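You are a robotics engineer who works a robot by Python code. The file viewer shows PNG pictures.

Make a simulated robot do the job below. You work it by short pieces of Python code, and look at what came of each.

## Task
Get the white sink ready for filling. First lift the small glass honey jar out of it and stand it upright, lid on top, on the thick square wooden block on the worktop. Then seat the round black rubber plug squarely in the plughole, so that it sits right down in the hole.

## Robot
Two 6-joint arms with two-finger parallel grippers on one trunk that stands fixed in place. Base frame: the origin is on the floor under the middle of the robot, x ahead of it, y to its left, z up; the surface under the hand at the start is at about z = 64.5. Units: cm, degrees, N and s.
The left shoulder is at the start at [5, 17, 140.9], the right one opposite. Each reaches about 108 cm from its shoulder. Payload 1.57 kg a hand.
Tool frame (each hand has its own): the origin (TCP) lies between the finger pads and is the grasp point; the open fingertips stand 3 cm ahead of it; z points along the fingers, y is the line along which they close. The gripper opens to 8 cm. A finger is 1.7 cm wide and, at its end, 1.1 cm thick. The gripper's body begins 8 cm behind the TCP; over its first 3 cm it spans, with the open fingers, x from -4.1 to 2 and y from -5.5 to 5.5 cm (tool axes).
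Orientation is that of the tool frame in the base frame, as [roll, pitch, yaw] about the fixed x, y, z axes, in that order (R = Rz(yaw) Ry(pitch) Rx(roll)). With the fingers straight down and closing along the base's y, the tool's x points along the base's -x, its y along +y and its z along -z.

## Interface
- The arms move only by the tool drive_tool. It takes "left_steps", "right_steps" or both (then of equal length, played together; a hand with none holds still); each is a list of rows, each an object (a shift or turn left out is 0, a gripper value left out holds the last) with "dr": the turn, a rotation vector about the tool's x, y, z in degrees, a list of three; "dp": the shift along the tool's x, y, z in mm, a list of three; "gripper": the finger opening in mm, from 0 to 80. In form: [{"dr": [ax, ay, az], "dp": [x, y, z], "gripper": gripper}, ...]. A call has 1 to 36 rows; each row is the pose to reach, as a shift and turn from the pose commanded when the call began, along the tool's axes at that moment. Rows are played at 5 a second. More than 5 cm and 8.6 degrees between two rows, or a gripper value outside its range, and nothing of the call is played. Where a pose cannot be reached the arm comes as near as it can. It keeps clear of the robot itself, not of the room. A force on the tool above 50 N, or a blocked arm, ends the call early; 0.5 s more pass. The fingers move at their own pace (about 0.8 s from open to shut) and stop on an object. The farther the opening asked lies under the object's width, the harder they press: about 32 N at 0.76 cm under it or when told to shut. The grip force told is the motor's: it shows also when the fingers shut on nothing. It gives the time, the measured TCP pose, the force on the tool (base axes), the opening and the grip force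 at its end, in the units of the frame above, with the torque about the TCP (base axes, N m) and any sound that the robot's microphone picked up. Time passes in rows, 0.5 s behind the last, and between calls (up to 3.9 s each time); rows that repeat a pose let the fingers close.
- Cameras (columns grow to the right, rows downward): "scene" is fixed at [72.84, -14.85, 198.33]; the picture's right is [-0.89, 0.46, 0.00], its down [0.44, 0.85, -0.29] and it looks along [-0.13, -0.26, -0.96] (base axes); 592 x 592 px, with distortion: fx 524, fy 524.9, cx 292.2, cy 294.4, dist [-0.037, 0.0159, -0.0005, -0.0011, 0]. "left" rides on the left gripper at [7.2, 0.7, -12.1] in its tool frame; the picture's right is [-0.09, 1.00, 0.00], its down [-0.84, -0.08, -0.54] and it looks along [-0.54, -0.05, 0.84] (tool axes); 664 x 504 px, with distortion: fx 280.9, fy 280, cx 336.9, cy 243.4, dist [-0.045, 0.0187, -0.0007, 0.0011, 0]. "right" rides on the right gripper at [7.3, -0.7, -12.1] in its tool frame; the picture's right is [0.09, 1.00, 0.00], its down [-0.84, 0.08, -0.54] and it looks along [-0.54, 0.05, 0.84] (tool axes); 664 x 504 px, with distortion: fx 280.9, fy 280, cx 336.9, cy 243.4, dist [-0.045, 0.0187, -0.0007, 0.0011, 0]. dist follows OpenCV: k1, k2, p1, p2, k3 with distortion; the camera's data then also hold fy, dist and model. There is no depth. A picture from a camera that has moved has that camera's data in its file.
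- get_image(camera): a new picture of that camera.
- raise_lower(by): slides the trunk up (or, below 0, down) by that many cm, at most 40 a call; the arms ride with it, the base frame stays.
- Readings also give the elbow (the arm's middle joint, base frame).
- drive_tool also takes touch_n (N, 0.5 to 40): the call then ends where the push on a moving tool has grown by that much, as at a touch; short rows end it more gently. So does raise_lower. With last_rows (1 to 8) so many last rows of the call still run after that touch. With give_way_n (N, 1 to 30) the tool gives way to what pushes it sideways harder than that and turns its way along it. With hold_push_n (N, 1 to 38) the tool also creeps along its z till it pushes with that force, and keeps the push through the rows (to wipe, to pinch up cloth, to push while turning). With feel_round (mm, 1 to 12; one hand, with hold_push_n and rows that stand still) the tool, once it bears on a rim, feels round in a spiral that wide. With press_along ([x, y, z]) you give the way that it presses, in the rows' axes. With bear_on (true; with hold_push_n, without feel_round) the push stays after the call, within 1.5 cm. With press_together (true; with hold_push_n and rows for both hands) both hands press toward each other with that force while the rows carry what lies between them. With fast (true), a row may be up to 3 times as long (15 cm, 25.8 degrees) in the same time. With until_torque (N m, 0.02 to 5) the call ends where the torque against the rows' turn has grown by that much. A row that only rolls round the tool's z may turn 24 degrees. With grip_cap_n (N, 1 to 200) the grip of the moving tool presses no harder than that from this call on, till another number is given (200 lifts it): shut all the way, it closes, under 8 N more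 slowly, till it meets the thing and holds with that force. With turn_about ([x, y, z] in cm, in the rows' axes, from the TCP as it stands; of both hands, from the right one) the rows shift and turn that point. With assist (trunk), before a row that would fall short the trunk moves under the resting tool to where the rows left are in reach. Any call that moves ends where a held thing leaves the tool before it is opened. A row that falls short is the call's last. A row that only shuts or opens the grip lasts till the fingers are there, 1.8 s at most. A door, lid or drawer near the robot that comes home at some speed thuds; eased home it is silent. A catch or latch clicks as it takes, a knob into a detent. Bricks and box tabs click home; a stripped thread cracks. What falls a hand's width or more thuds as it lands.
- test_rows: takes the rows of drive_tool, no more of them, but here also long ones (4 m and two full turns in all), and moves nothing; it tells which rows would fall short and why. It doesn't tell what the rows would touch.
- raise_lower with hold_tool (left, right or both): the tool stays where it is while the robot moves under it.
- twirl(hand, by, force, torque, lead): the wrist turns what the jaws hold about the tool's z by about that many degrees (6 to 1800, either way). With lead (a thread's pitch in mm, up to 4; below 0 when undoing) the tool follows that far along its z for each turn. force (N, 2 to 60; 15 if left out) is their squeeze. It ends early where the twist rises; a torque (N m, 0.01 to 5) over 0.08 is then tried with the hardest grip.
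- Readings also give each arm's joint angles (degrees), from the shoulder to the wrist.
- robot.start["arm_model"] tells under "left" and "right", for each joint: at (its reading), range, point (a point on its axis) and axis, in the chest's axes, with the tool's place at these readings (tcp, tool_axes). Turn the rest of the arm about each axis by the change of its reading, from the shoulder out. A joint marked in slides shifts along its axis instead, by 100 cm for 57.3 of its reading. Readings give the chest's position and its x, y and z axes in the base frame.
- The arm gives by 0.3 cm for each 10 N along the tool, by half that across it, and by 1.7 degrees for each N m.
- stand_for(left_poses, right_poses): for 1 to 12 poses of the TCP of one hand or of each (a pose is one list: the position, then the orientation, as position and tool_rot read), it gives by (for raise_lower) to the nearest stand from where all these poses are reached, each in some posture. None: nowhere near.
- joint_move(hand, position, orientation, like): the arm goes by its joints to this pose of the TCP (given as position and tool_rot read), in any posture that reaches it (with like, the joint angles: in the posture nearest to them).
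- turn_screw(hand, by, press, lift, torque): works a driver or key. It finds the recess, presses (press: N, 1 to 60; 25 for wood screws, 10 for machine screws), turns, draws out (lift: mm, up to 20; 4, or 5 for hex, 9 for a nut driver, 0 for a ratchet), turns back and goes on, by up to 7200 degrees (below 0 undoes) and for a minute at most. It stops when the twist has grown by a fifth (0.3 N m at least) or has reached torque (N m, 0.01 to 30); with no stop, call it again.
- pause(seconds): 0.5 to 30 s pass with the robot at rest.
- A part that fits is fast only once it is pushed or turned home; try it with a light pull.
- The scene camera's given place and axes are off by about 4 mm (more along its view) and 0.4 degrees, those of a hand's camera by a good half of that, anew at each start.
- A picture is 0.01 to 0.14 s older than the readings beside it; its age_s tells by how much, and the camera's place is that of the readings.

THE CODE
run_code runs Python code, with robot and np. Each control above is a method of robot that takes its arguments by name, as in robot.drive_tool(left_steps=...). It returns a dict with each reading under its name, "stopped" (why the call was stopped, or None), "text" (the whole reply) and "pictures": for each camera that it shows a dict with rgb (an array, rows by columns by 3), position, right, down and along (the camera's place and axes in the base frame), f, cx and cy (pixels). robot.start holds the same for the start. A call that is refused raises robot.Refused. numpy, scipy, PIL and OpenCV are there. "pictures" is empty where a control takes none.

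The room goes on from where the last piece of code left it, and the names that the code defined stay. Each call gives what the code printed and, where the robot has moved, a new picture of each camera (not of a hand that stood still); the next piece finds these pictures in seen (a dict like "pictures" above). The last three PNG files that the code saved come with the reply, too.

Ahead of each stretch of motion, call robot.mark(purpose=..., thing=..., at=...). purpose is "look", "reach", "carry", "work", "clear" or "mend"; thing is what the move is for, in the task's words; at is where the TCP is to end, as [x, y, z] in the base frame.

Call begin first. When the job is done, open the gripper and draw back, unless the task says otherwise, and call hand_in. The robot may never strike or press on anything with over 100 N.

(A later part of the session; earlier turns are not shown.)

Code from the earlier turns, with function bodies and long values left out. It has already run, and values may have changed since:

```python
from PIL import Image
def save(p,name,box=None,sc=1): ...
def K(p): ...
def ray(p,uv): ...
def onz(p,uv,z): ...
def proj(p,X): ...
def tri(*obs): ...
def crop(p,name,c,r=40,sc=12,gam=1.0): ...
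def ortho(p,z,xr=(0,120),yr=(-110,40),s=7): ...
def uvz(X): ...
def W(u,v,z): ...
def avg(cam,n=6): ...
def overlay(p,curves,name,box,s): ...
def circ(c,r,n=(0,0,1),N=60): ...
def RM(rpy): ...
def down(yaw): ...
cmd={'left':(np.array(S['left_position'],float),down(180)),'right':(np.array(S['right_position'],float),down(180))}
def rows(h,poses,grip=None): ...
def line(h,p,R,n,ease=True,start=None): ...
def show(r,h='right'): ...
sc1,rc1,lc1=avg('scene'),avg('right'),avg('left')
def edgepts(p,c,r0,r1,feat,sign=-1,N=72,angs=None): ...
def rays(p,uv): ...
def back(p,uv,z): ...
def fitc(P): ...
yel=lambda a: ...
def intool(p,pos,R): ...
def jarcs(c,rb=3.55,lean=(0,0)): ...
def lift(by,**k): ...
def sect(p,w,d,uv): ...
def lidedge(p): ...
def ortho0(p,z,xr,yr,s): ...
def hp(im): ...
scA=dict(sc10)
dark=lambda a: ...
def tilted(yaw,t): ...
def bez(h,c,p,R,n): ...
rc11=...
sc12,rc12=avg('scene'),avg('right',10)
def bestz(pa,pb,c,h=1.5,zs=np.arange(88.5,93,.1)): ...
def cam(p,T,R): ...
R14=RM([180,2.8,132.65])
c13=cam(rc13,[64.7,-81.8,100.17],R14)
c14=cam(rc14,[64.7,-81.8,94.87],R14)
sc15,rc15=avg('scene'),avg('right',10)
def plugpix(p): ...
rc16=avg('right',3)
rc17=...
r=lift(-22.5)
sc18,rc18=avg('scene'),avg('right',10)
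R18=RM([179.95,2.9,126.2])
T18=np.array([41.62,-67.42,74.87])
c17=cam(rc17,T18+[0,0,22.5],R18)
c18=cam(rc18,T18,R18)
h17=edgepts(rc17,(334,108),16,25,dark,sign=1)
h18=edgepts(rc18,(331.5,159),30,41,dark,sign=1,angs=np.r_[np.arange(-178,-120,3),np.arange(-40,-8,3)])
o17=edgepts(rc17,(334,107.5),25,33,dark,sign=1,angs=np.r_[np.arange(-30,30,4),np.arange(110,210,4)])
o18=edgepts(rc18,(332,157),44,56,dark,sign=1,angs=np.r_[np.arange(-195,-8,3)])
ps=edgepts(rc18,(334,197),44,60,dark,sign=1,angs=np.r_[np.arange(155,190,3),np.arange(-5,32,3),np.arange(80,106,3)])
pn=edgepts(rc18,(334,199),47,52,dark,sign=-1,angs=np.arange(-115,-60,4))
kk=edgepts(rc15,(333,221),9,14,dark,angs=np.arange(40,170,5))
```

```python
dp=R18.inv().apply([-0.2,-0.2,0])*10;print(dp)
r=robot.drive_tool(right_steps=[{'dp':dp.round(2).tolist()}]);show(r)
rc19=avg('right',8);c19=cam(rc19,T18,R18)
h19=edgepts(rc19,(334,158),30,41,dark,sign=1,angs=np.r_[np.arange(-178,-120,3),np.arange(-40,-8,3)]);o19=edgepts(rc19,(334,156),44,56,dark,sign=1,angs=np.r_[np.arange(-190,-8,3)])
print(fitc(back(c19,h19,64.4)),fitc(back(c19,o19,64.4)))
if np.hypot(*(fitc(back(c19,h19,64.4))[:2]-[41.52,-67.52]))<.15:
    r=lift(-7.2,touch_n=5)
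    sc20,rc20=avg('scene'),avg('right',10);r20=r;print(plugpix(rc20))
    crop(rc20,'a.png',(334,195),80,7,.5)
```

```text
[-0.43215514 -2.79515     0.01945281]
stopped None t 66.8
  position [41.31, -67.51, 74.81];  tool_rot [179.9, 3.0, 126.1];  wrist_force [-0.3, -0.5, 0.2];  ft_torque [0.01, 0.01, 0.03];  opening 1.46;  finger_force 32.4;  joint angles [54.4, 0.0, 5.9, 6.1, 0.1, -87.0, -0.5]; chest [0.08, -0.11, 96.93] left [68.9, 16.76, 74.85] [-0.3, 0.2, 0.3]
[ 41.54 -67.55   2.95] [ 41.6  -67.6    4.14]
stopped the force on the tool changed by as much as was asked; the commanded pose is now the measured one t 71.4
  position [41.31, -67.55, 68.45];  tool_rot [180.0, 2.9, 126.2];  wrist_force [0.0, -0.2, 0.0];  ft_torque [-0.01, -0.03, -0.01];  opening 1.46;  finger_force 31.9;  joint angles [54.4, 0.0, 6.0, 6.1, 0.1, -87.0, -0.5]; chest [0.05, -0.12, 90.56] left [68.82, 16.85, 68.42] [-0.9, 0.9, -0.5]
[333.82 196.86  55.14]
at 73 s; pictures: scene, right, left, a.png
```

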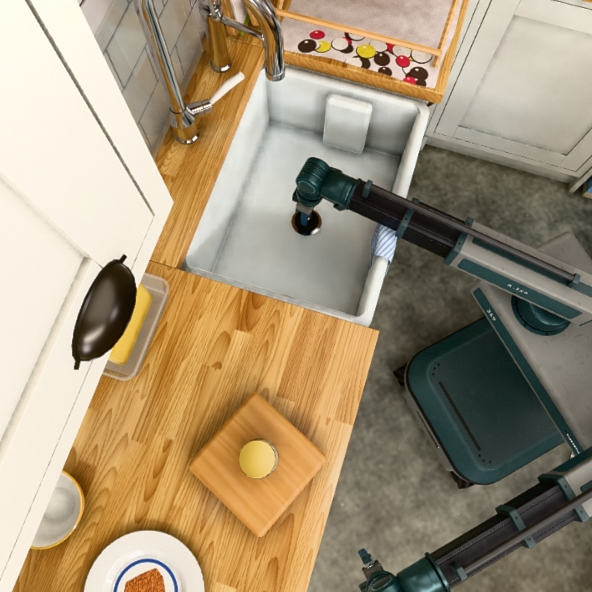

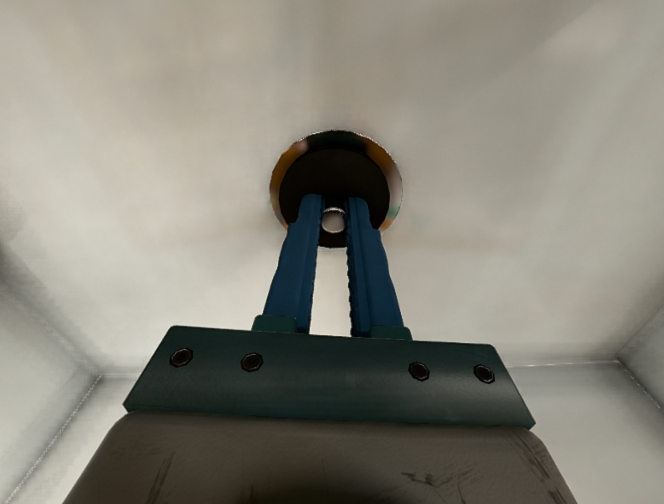

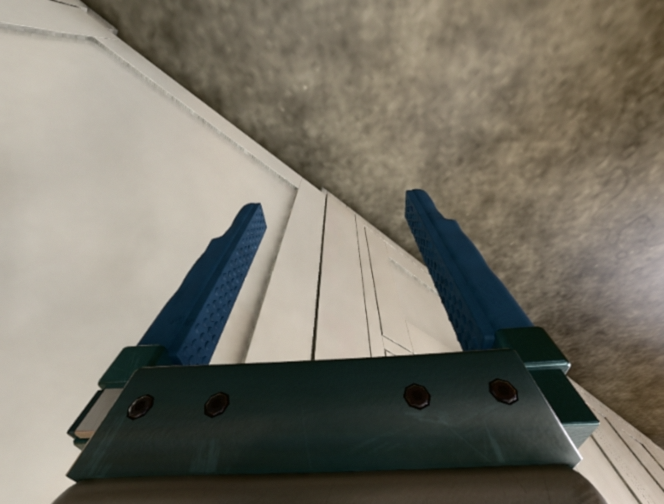

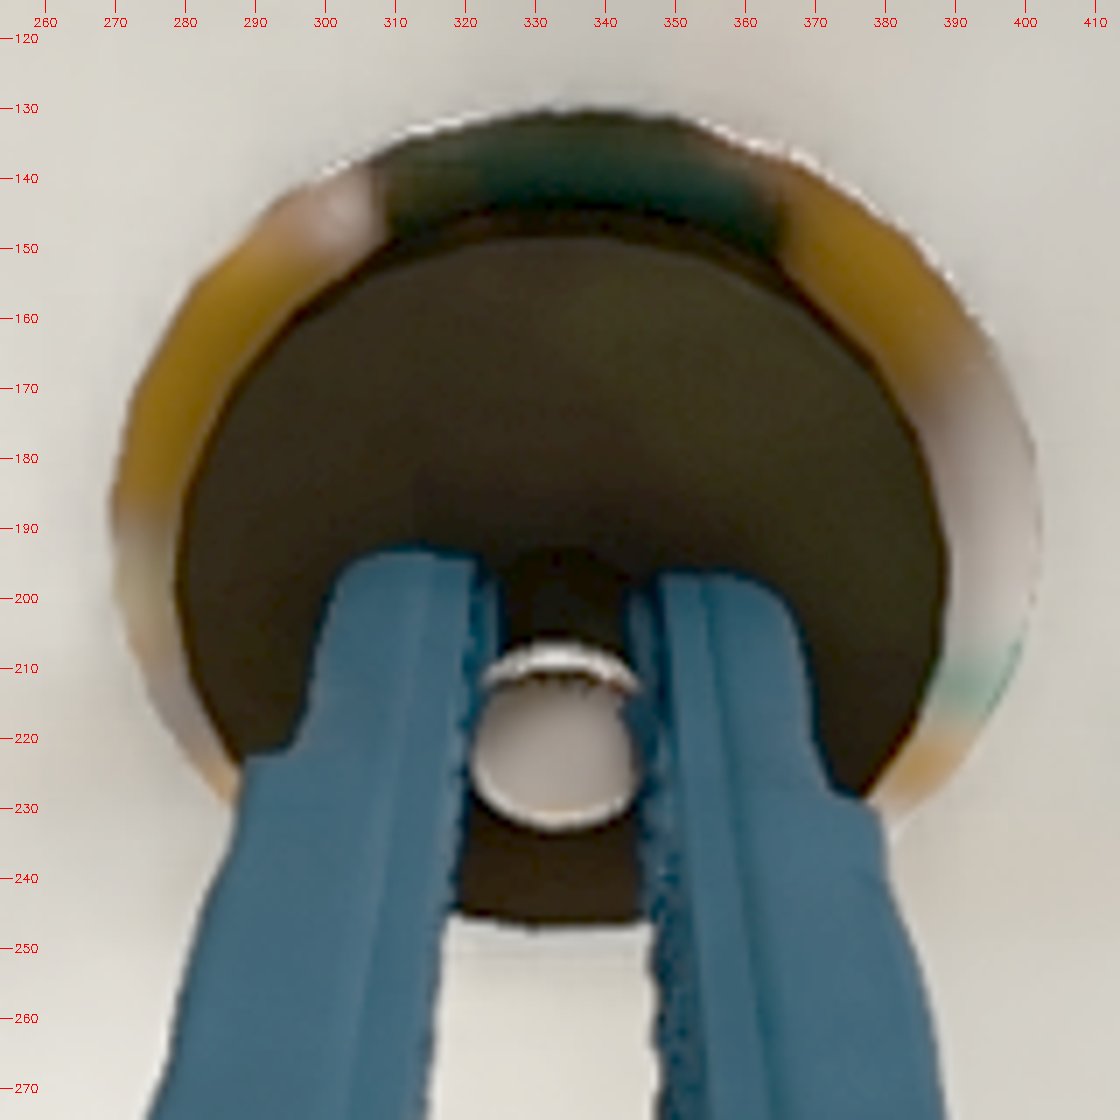

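```python
print(r20['text'])
T20=T18.copy();T20[2]=68.45
c20=cam(rc20,T20,R18)
o20=np.vstack([edgepts(rc20,(336,193),60,71,dark,sign=1,angs=np.r_[np.arange(-200,-25,3)]),edgepts(rc20,(336,193),62,71,dark,sign=1,angs=np.r_[np.arange(-25,36,3)])])
for z in(64.2,64.4,64.6,64.8): print(z,fitc(back(c20,o20,z)),fitc(back(c19,o19,z)),fitc(back(c17,o17,z)))
ps=edgepts(rc20,(334,197),44,58,dark,sign=1,angs=np.r_[np.arange(155,190,3),np.arange(-5,32,3),np.arange(80,106,3)])
print(fitc(back(c20,ps,65.3)))
# plug height over the worktop: flange vs worktop with the same pair of views
c11=cam(rc11,[62.26,-77.75,112.18],RM([180,2.9,132.6]));c12=cam(rc12,[62.26,-77.75,100.18],RM([180,2.9,132.6]))
for u,v in[(-12,99.3),(-5,100.5)]: print(bestz(c11,c12,W(u,v,0),1.0),bestz(c12,c13,W(u,v,0),1.0),bestz(c11,c14,W(u,v,0),1.0))
print('far edge',uvz(tri((c12,(317,254)),(c13,(335,212.2)))[0]),uvz(tri((c11,(324,195.4)),(c12,(317,254)))[0]),uvz(tri((c14,(334,248.8)),(c13,(335,212.2)))[0]))
c15=cam(rc15,[64.9,-82.2,94.85],R14);c16=cam(rc16,[64.9,-82.2,97.35],R14)
print([bestz(c15,c16,W(u,v,0),1.0) for u,v in[(-20,99.5),(-5,100.5),(0,101)]])
# flange thickness
X=back(c20,[(334,148.3)],65.3)[0];print([ (h,proj(c20,X-[0,0,h]).round(1)) for h in(.3,.4,.5,.6,.8,1)])
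```

```text
time_s: 71.4
left_position: [68.82, 16.85, 68.42]
left_tool_rot: [179.9, -0.1, -180.0]
left_wrist_force: [-0.9, 0.9, -0.5]
left_ft_torque: [-0.04, 0.02, -0.02]
left_opening: 7.97
left_finger_force: 0.1
left_joint angles: [0.0, 0.0, 5.2, 8.4, -0.1, -90.0, 0.1]
left_elbow: [58.82, 16.91, 90.39]
right_position: [41.31, -67.55, 68.45]
right_tool_rot: [180.0, 2.9, 126.2]
right_wrist_force: [0.0, -0.2, 0.0]
right_ft_torque: [-0.01, -0.03, -0.01]
right_opening: 1.46
right_finger_force: 31.9
right_joint angles: [54.4, 0.0, 6.0, 6.1, 0.1, -87.0, -0.5]
right_elbow: [34.81, -58.49, 90.44]
the right upper arm leant on something, up to 37 N
trunk travel left (down, up): [-41.0, 56.0]
chest position: [0.05, -0.12, 90.56]
chest axes: [[1.0, 0.0, -0.001], [0.0, 1.0, 0.0006], [0.001, -0.0006, 1.0]]
stopped: the force on the tool changed by as much as was asked; the commanded pose is now the measured one
64.2 [ 41.71 -67.59   4.17] [ 41.65 -67.65   4.17] [ 41.23 -67.75   4.15]
64.4 [ 41.65 -67.52   4.12] [ 41.6  -67.6    4.14] [ 41.21 -67.72   4.13]
64.6 [ 41.58 -67.44   4.07] [ 41.55 -67.54   4.1 ] [ 41.19 -67.69   4.11]
64.8 [ 41.52 -67.36   4.02] [ 41.51 -67.49   4.06] [ 41.17 -67.66   4.1 ]
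[ 41.49 -67.49   3.29]
(np.float64(91.6), np.float64(0.99)) (np.float64(90.9), np.float64(0.95)) (np.float64(92.9), np.float64(0.94))
(np.float64(91.4), np.float64(0.99)) (np.float64(90.8), np.float64(0.99)) (np.float64(91.2), np.float64(0.99))
far edge [-12.2  106.99  91.85] [-12.28 106.82  91.98] [-12.04 107.67  90.74]
[(np.float64(91.3), np.float64(0.99)), (np.float64(91.0), np.float64(1.0)), (np.float64(90.9), np.float64(1.0))]
[(0.3, array([[334.1, 146.6]])), (0.4, array([[334.1, 146.1]])), (0.5, array([[334.1, 145.5]])), (0.6, array([[334.1, 145. ]])), (0.8, array([[334.2, 143.9]])), (1, array([[334.2, 142.9]]))]
at 73 s; pictures: none, as the robot has not moved
```

```python
def show(r,h='right'):
    print('stopped',r['stopped'],'t',r['time_s'])
    for k in ('position','tool_rot','wrist_force','ft_torque','opening','finger_force'): print(' ',k,r.get(h+'_'+k),end=';')
    print(' chest',r.get('chest position'))
    for l in r['text'].splitlines():
        if not l.startswith(('left_','right_','time_s','trunk travel','chest','stopped')): print('  !!',l)
robot.mark(purpose='work',thing='round black rubber plug',at=[41.44,-67.56,68.45])
dp=R18.inv().apply([0.13,0.0,0])*10
r=robot.drive_tool(right_steps=[{'dp':dp.round(2).tolist()}]);show(r)
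def meas(p,zT,zring=64.45):
    T=T18.copy();T[2]=zT;c=cam(p,T,R18)
    cc=proj(c,[41.55,-67.5,zring])[0];rr=np.ptp(proj(c,circ([41.55,-67.5,zring],4.11))[:,0])/2
    o=edgepts(p,cc,rr-7,rr+5,dark,sign=1,angs=np.r_[np.arange(-200,25,3)])
    return c,fitc(back(c,o,zring))
rc21=avg('right',10);c21,f=meas(rc21,68.45);print('ring',f)
ps=edgepts(rc21,(334,197),44,58,dark,sign=1,angs=np.r_[np.arange(155,190,3),np.arange(-5,32,3),np.arange(80,106,3)]);print('plug',fitc(back(c21,ps,65.3)))
crop(rc21,'a.png',(334,195),80,7,.5)
```

```text
stopped None t 73.5
  position [41.35, -67.6, 68.27];  tool_rot [179.9, 3.0, 126.0];  wrist_force [0.5, -0.5, -0.7];  ft_torque [0.01, -0.01, 0.01];  opening 1.46;  finger_force 31.8; chest [0.04, -0.11, 90.54]
  !! right joints allow a turn about the tool's z of: [170.0, -170.0]
  !! the right upper arm leant on something, up to 5 N
ring [ 41.5  -67.52   4.11]
plug [ 41.49 -67.49   3.29]
at 74 s; pictures: scene, a.png
```

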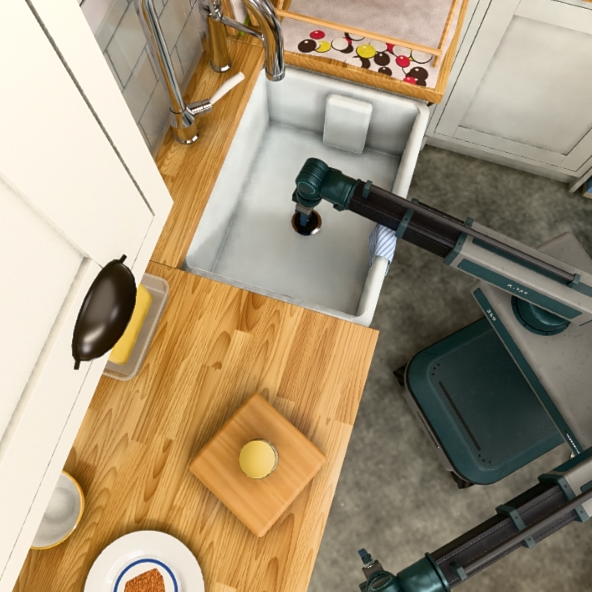

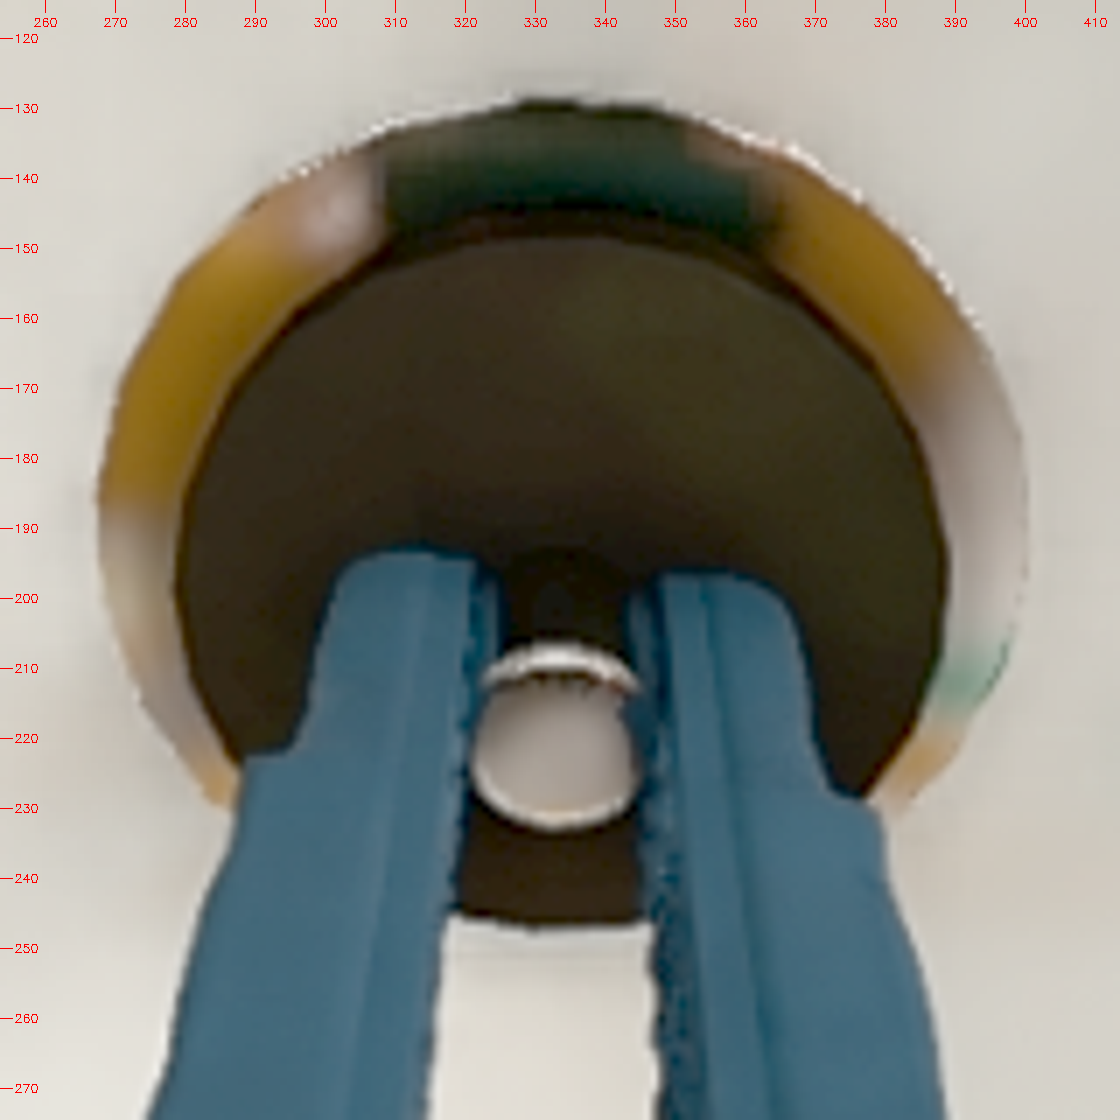

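```python
robot.mark(purpose='clear',thing='round black rubber plug',at=[41.4,-67.6,70.7])
r=robot.drive_tool(right_steps=[{'gripper':26}]);show(r)
rc22=avg('right',2)
r=lift(2.4)
sc23,rc23=avg('scene'),avg('right',10);r23=r
Image.fromarray(np.hstack([crop(rc22,None,(334,190),75,5,.5),crop(rc23,None,(334,180),75,5,.5)])).save('a.png')
```

```text
stopped None t 74.3
  position [41.32, -67.6, 68.27];  tool_rot [180.0, 2.9, 126.1];  wrist_force [0.0, 0.0, -0.6];  ft_torque [-0.01, 0.0, 0.01];  opening 2.6;  finger_force 0.1; chest [0.04, -0.11, 90.54]
  !! right joints allow a turn about the tool's z of: [170.0, -170.0]
  !! the right upper arm leant on something, up to 5 N
stopped None t 75.3
  position [41.43, -67.74, 70.86];  tool_rot [180.0, 2.9, 126.1];  wrist_force [0.0, 0.4, 0.2];  ft_torque [-0.01, -0.01, 0.01];  opening 2.6;  finger_force 0.1; chest [0.12, -0.14, 92.81]
  !! the right upper arm leant on something, up to 6 N
at 76 s; pictures: scene, right, left, a.png
```

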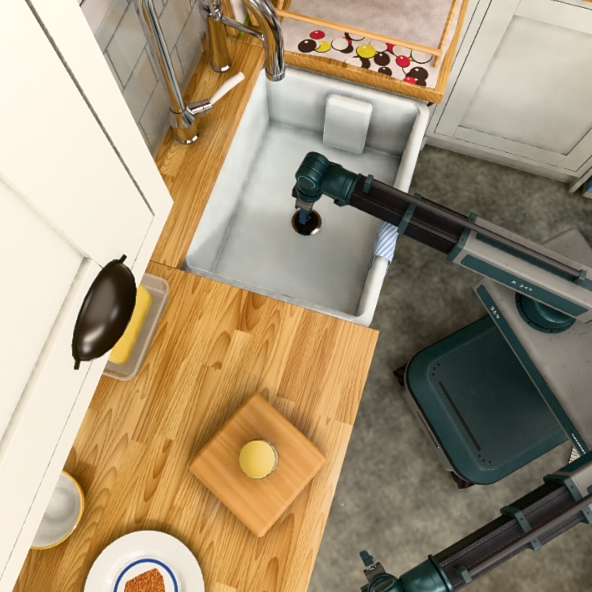

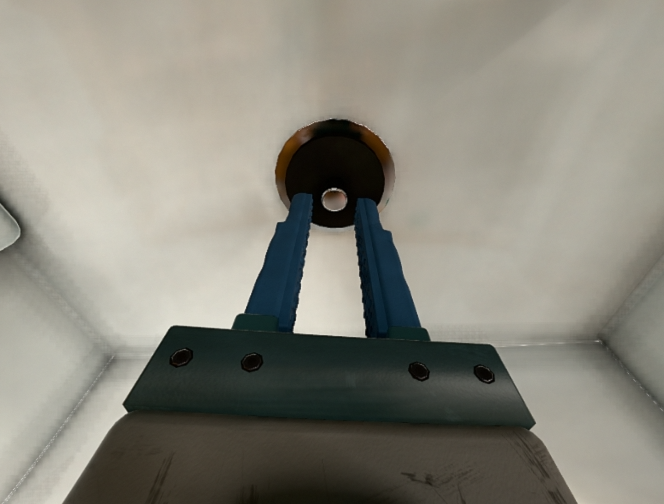

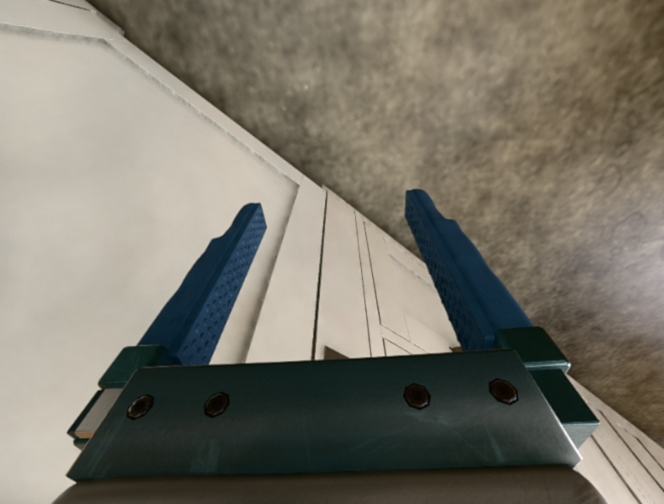

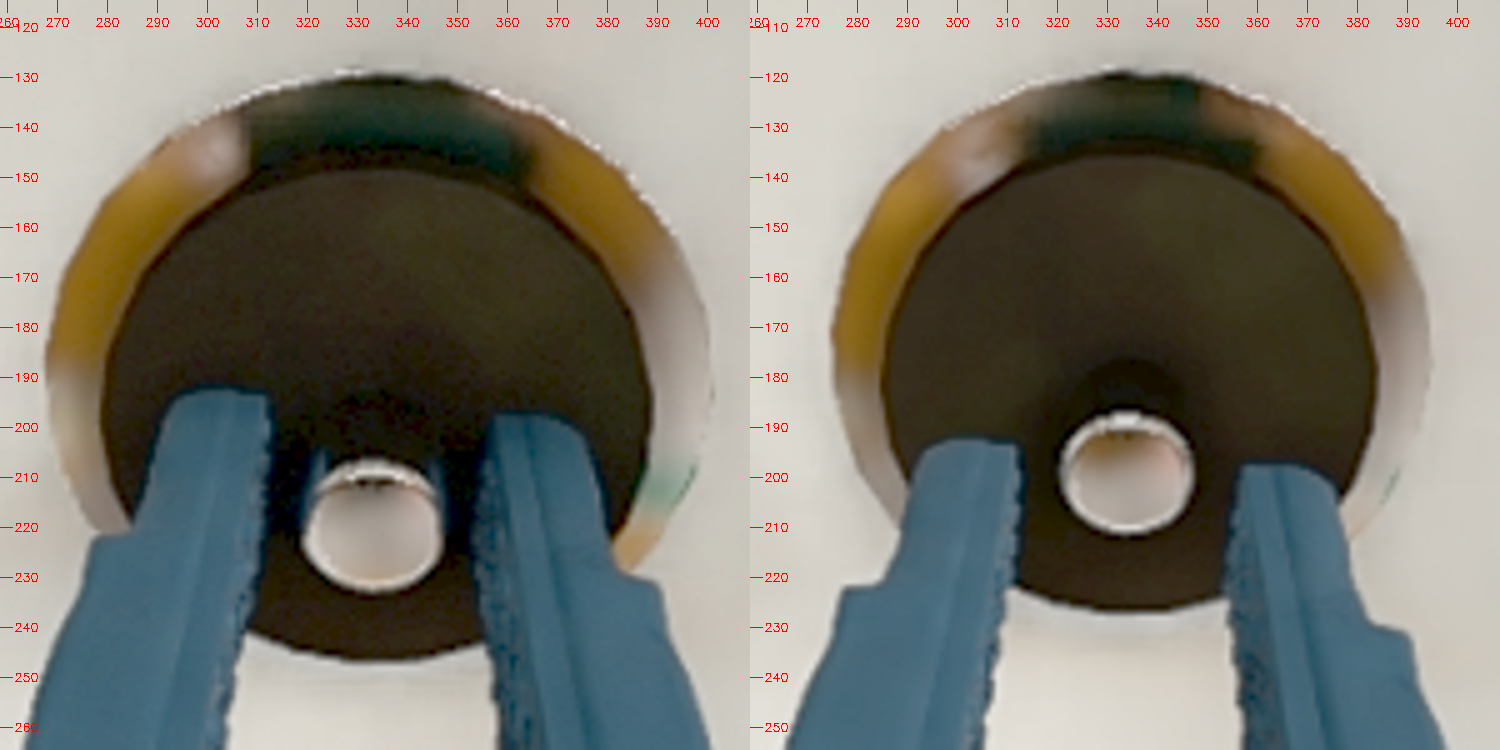

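```python
robot.mark(purpose='work',thing='round black rubber plug',at=[41.4,-67.6,69.8])
r=robot.drive_tool(right_steps=[{'gripper':0}]);show(r)
r=lift(-1.5,touch_n=14)
sc24,rc24=avg('scene'),avg('right',10);r24=r
Image.fromarray(np.hstack([crop(rc23,None,(334,180),75,5,.5),crop(rc24,None,(334,185),75,5,.5)])).save('a.png')
def seat(p,zT):
    c,f=meas(p,zT); zr=c['position'][2]-(c['position'][2]-64.45)*4.11/f[2]
    cc=proj(c,[41.55,-67.5,64.45])[0];rr=np.ptp(proj(c,circ([41.55,-67.5,64.45],4.11))[:,0])/2
    o=edgepts(p,cc,rr-5,rr+5,dark,sign=1,angs=np.r_[np.arange(-200,-25,2),np.arange(-25,25,2)])
    cc=proj(c,[41.5,-67.5,65.3])[0];rr=np.ptp(proj(c,circ([41.5,-67.5,65.3],3.29))[:,0])/2
    q=edgepts(p,cc,rr-12,rr+3,dark,sign=1,angs=np.r_[np.arange(165,200,2),np.arange(-15,20,2)])
    wo=np.ptp(o[:,0]);wp=np.ptp(q[:,0])
    return round(wo,1),round(wp,1),round(wp/wo,4),f
for p,z in((rc21,68.45),(rc23,70.85),(rc24,r['right_position'][2]+.05)): print(seat(p,z))
```

```text
stopped None t 77.1
  position [41.41, -67.75, 70.86];  tool_rot [-180.0, 2.8, 126.1];  wrist_force [0.2, -0.2, 0.5];  ft_torque [0.01, 0.01, 0.02];  opening 0.0;  finger_force 25.1; chest [0.12, -0.14, 92.81]
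  !! right joints allow a turn about the tool's z of: [170.0, -170.0]
stopped the force on the tool changed by as much as was asked; the commanded pose is now the measured one t 78.3
  position [41.26, -67.67, 70.44];  tool_rot [-179.9, 2.7, 126.1];  wrist_force [-2.2, 3.4, 11.8];  ft_torque [0.15, 0.11, 0.02];  opening 0.0;  finger_force 25.1; chest [0.03, -0.11, 92.26]
(np.float64(133.3), np.float64(111.5), np.float64(0.8359), array([ 41.5 , -67.52,   4.11]))
(np.float64(120.9), np.float64(100.0), np.float64(0.8266), array([ 41.51, -67.5 ,   4.12]))
(np.float64(122.2), np.float64(102.1), np.float64(0.8354), array([ 41.59, -67.52,   4.14]))
at 78 s; pictures: scene, right, left, a.png
```

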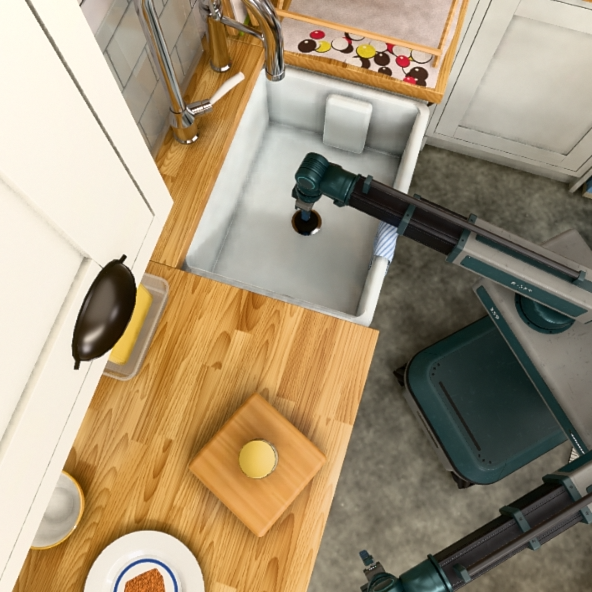

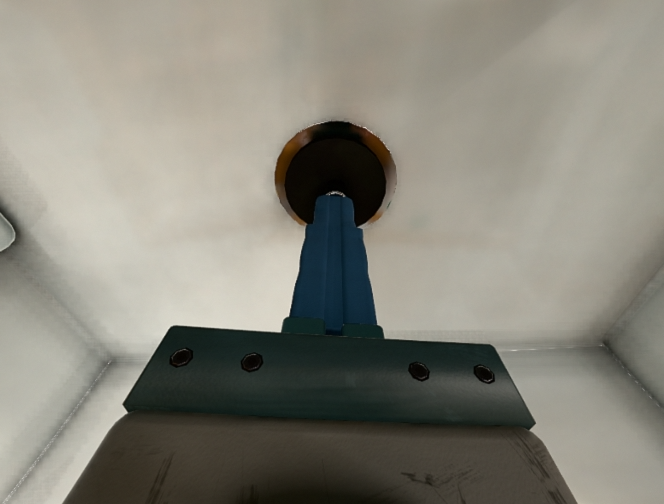

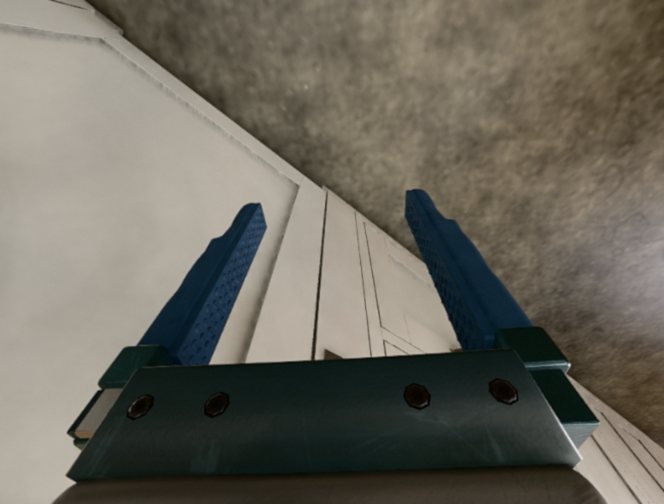

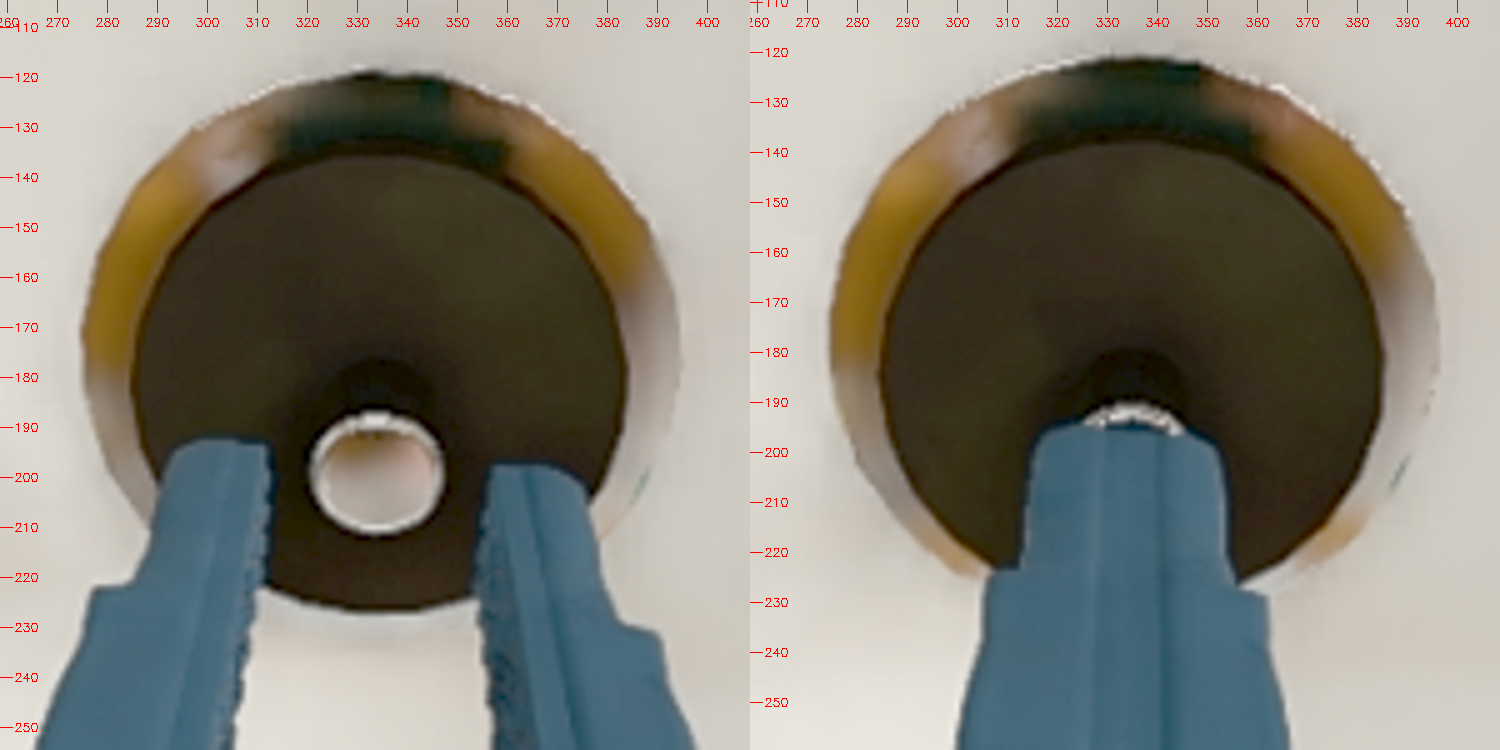

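```python
r=lift(-0.3)
rc25=avg('right',10)
print(seat(rc25,70.45))
Image.fromarray(np.hstack([crop(rc24,None,(334,185),75,5,.5),crop(rc25,None,(334,185),75,5,.5)])).save('a.png')
g=[np.clip(p['rgb'].astype(float)[y-h:y+h,x-h:x+h]*5,0,255).astype(np.uint8) for p,x,y,h in((rc17,334,108,33),(rc18,332,150,55),(scA,306,221,17))]
Image.fromarray(np.hstack([np.array(Image.fromarray(a).resize((520,520),Image.BICUBIC)) for a in g])).save('b.png')
```

```text
stopped None t 78.8
  position [41.25, -67.67, 70.43];  tool_rot [-180.0, 2.6, 126.1];  wrist_force [0.2, 0.2, 34.0];  ft_torque [0.18, 0.11, -0.02];  opening 0.0;  finger_force 25.1; chest [-0.1, 0.16, 92.15]
(np.float64(122.3), np.float64(102.0), np.float64(0.8343), array([ 41.57, -67.51,   4.13]))
at 79 s; pictures: scene, a.png, b.png
```

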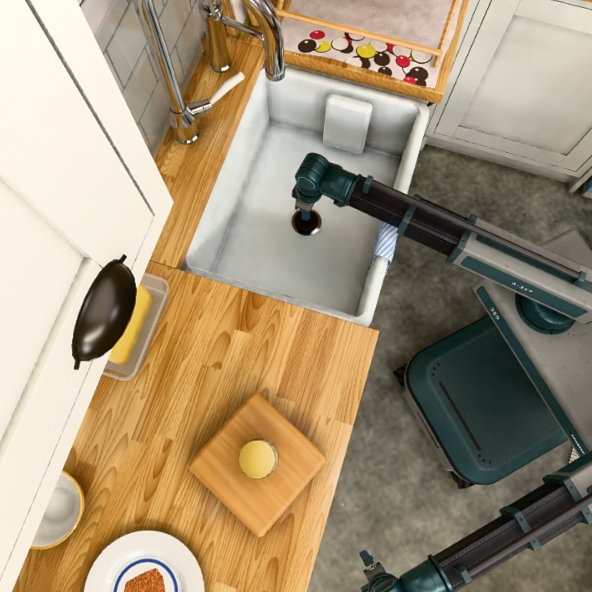

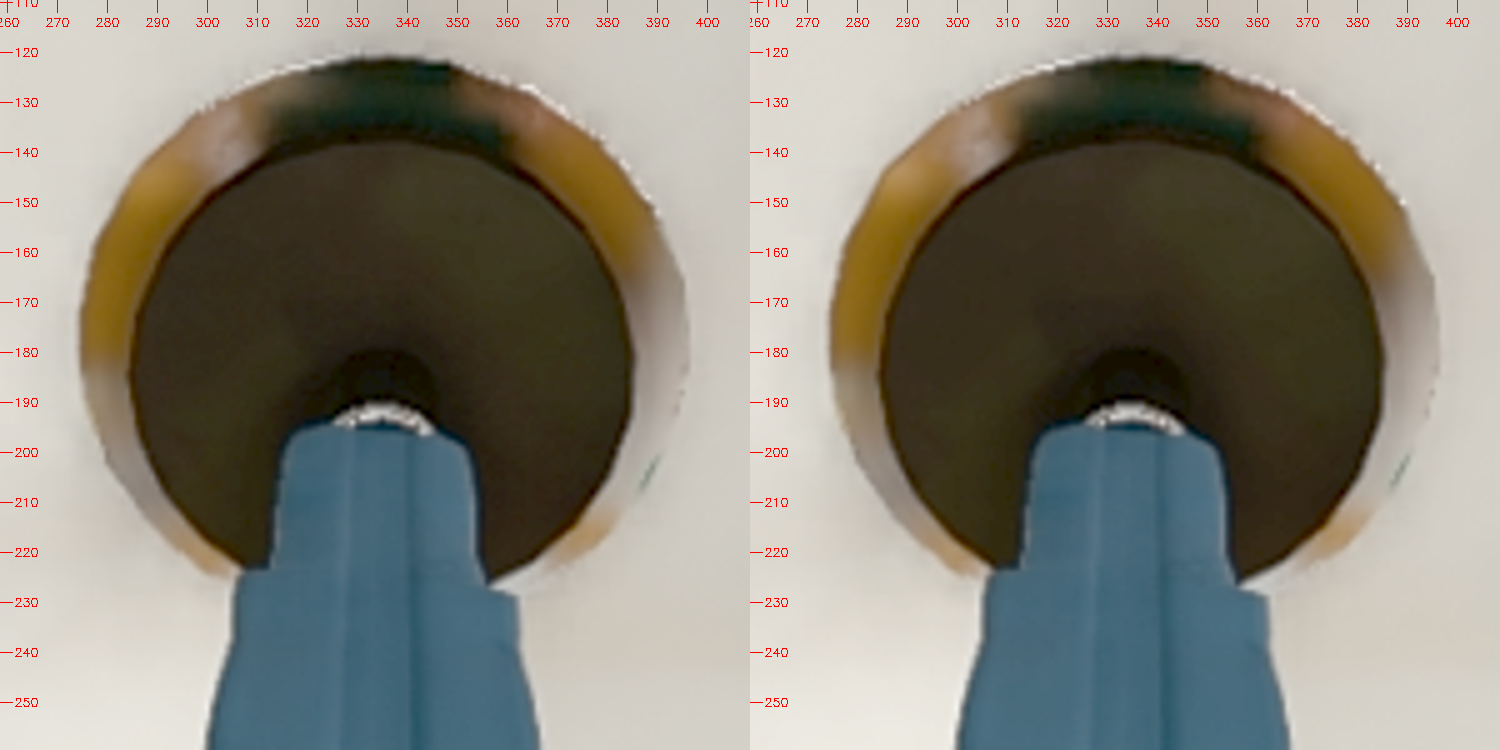

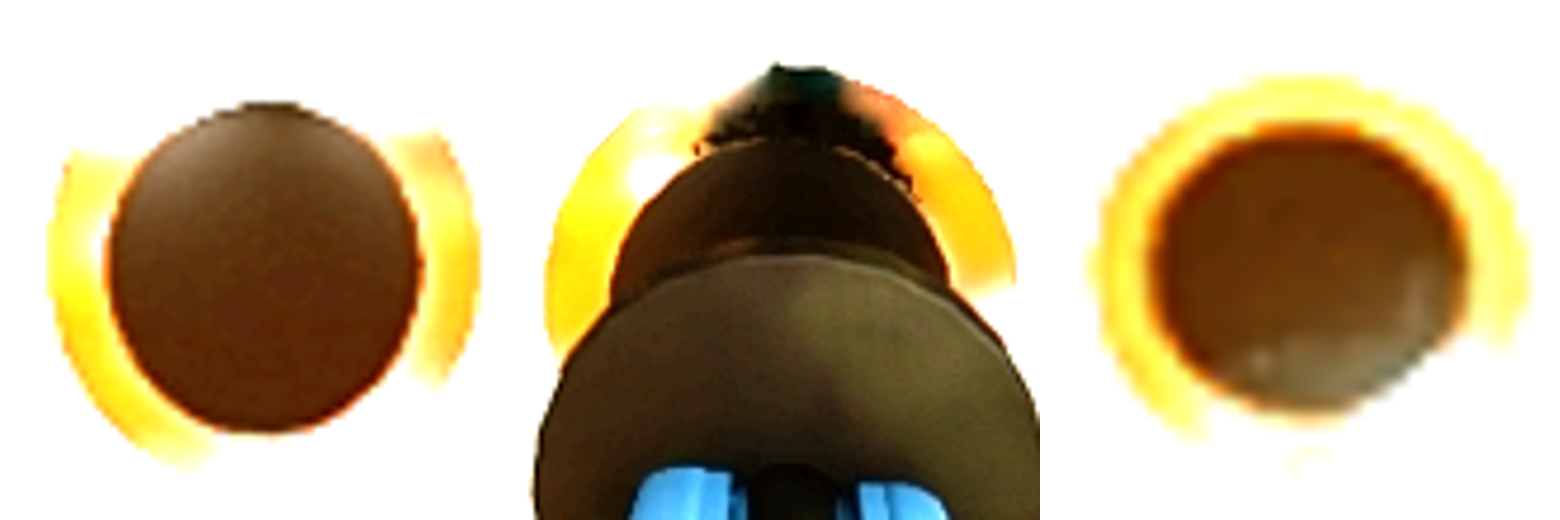

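```python
robot.mark(purpose='clear',thing='round black rubber plug',at=[41.3,-67.6,95.2])
r=lift(25)
r=robot.drive_tool(right_steps=[{'gripper':80}]);show(r)
sc26,rc26,lc26=avg('scene'),avg('right',10),avg('left')
cc=proj(rc26,[41.3,-67.7,64.45])[0]
o=edgepts(rc26,cc,26.8,35,dark,sign=1,angs=np.r_[np.arange(-30,30,4),np.arange(120,210,4)]);q=edgepts(rc26,cc,20,28,dark,sign=1)
print(fitc(back(rc26,o,64.45)),fitc(back(rc26,q,65.2)))
print('jar',fitc(back(sc26,edgepts(sc26,(258,459),14,21,lambda a:a[...,1]),106.7)))
Image.fromarray(np.hstack([crop(rc26,None,cc,40,7,.6),crop(sc26,None,(306,221),20,14,.7),crop(sc26,None,(258,462),70,4)])).save('a.png')
Image.fromarray(np.hstack([sc1['rgb'],sc26['rgb']])).save('b.png')
```

```text
stopped None t 82.2
  position [41.46, -67.82, 94.91];  tool_rot [-180.0, 2.7, 126.1];  wrist_force [0.3, 0.0, 1.1];  ft_torque [-0.01, -0.02, -0.03];  opening 0.0;  finger_force 24.6; chest [-0.0, -0.06, 117.01]
stopped None t 83.3
  position [41.54, -67.88, 95.03];  tool_rot [179.9, 2.7, 126.1];  wrist_force [-0.1, 0.1, -0.5];  ft_torque [-0.01, 0.0, 0.0];  opening 7.98;  finger_force 0.0; chest [-0.0, -0.06, 117.01]
  !! right joints allow a turn about the tool's z of: [170.0, -170.0]
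[ 41.11 -67.65   4.13] [ 41.19 -67.7    3.37]
jar [ 78.44 -16.97   3.02]
at 83 s; pictures: scene, right, left, a.png, b.png
```

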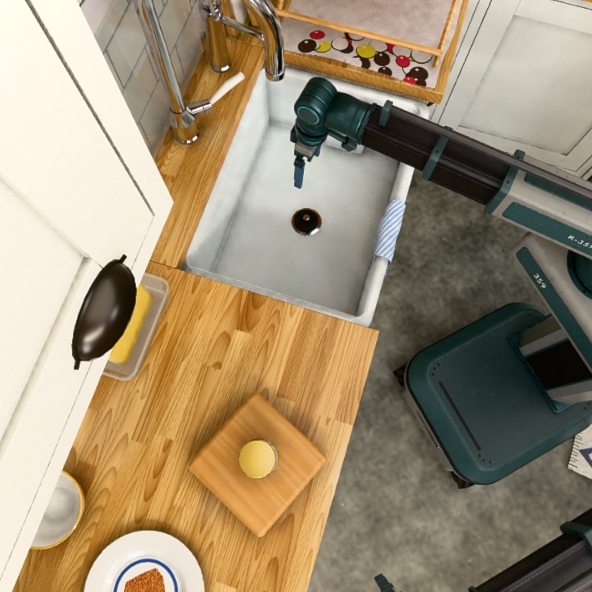

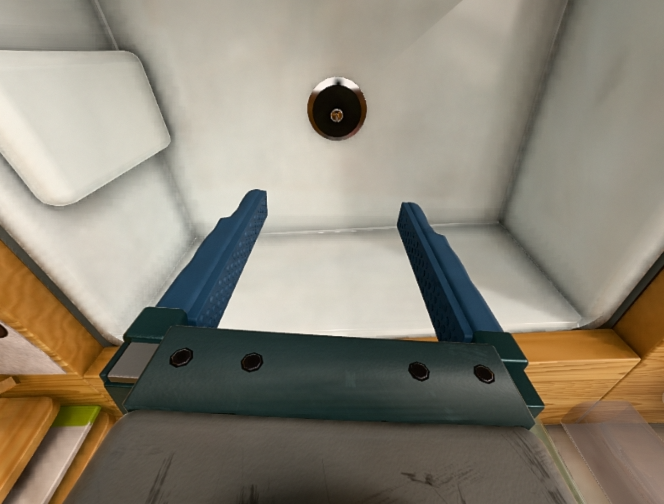

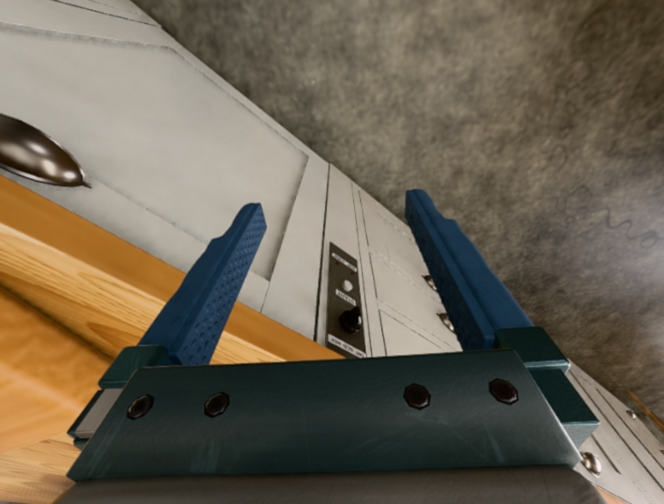

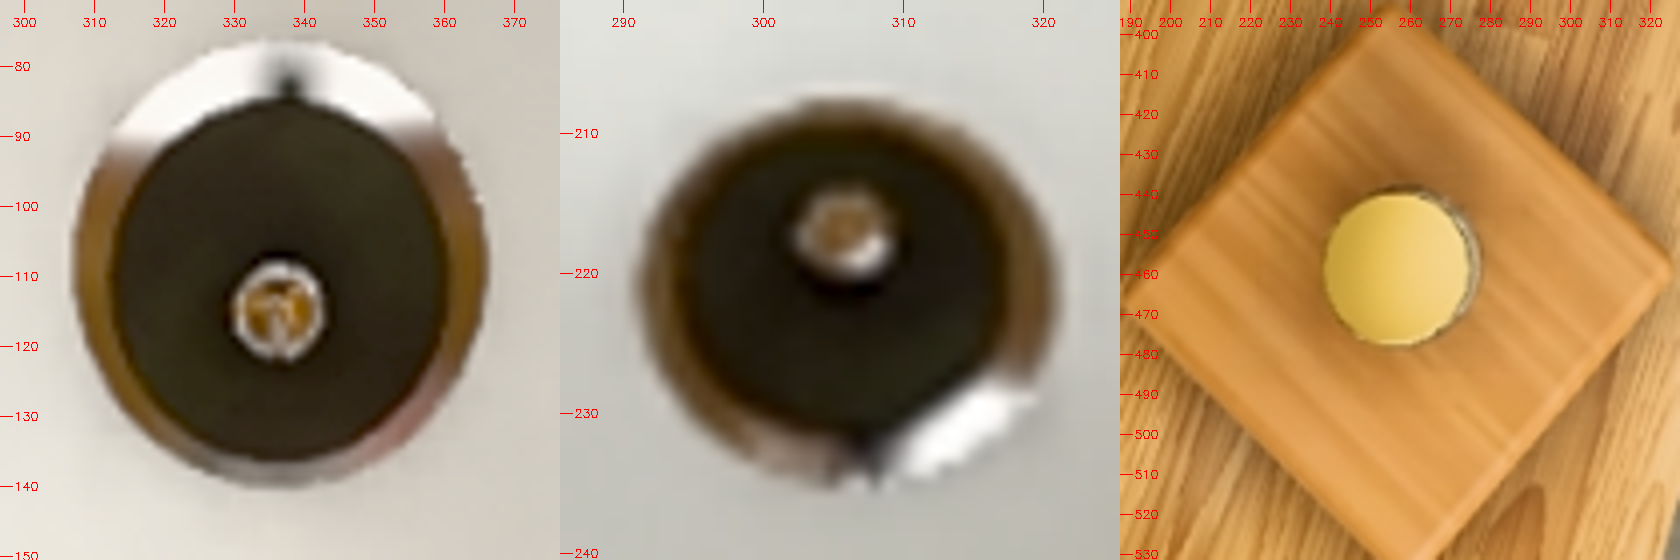

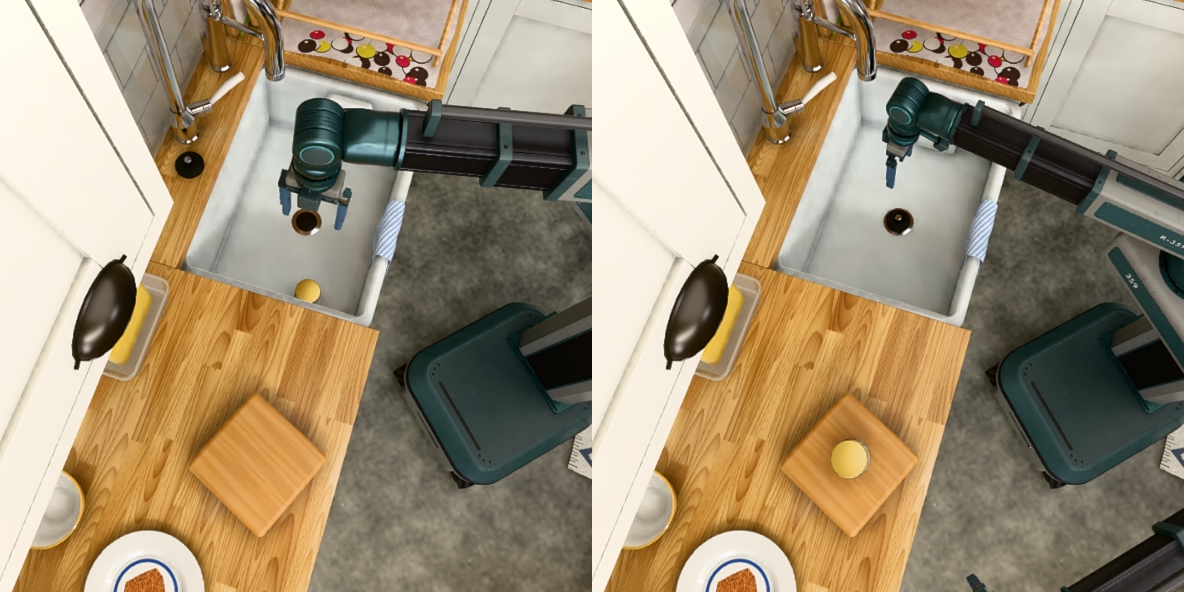

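Request:
hand_in()

```text
Handed in.
```

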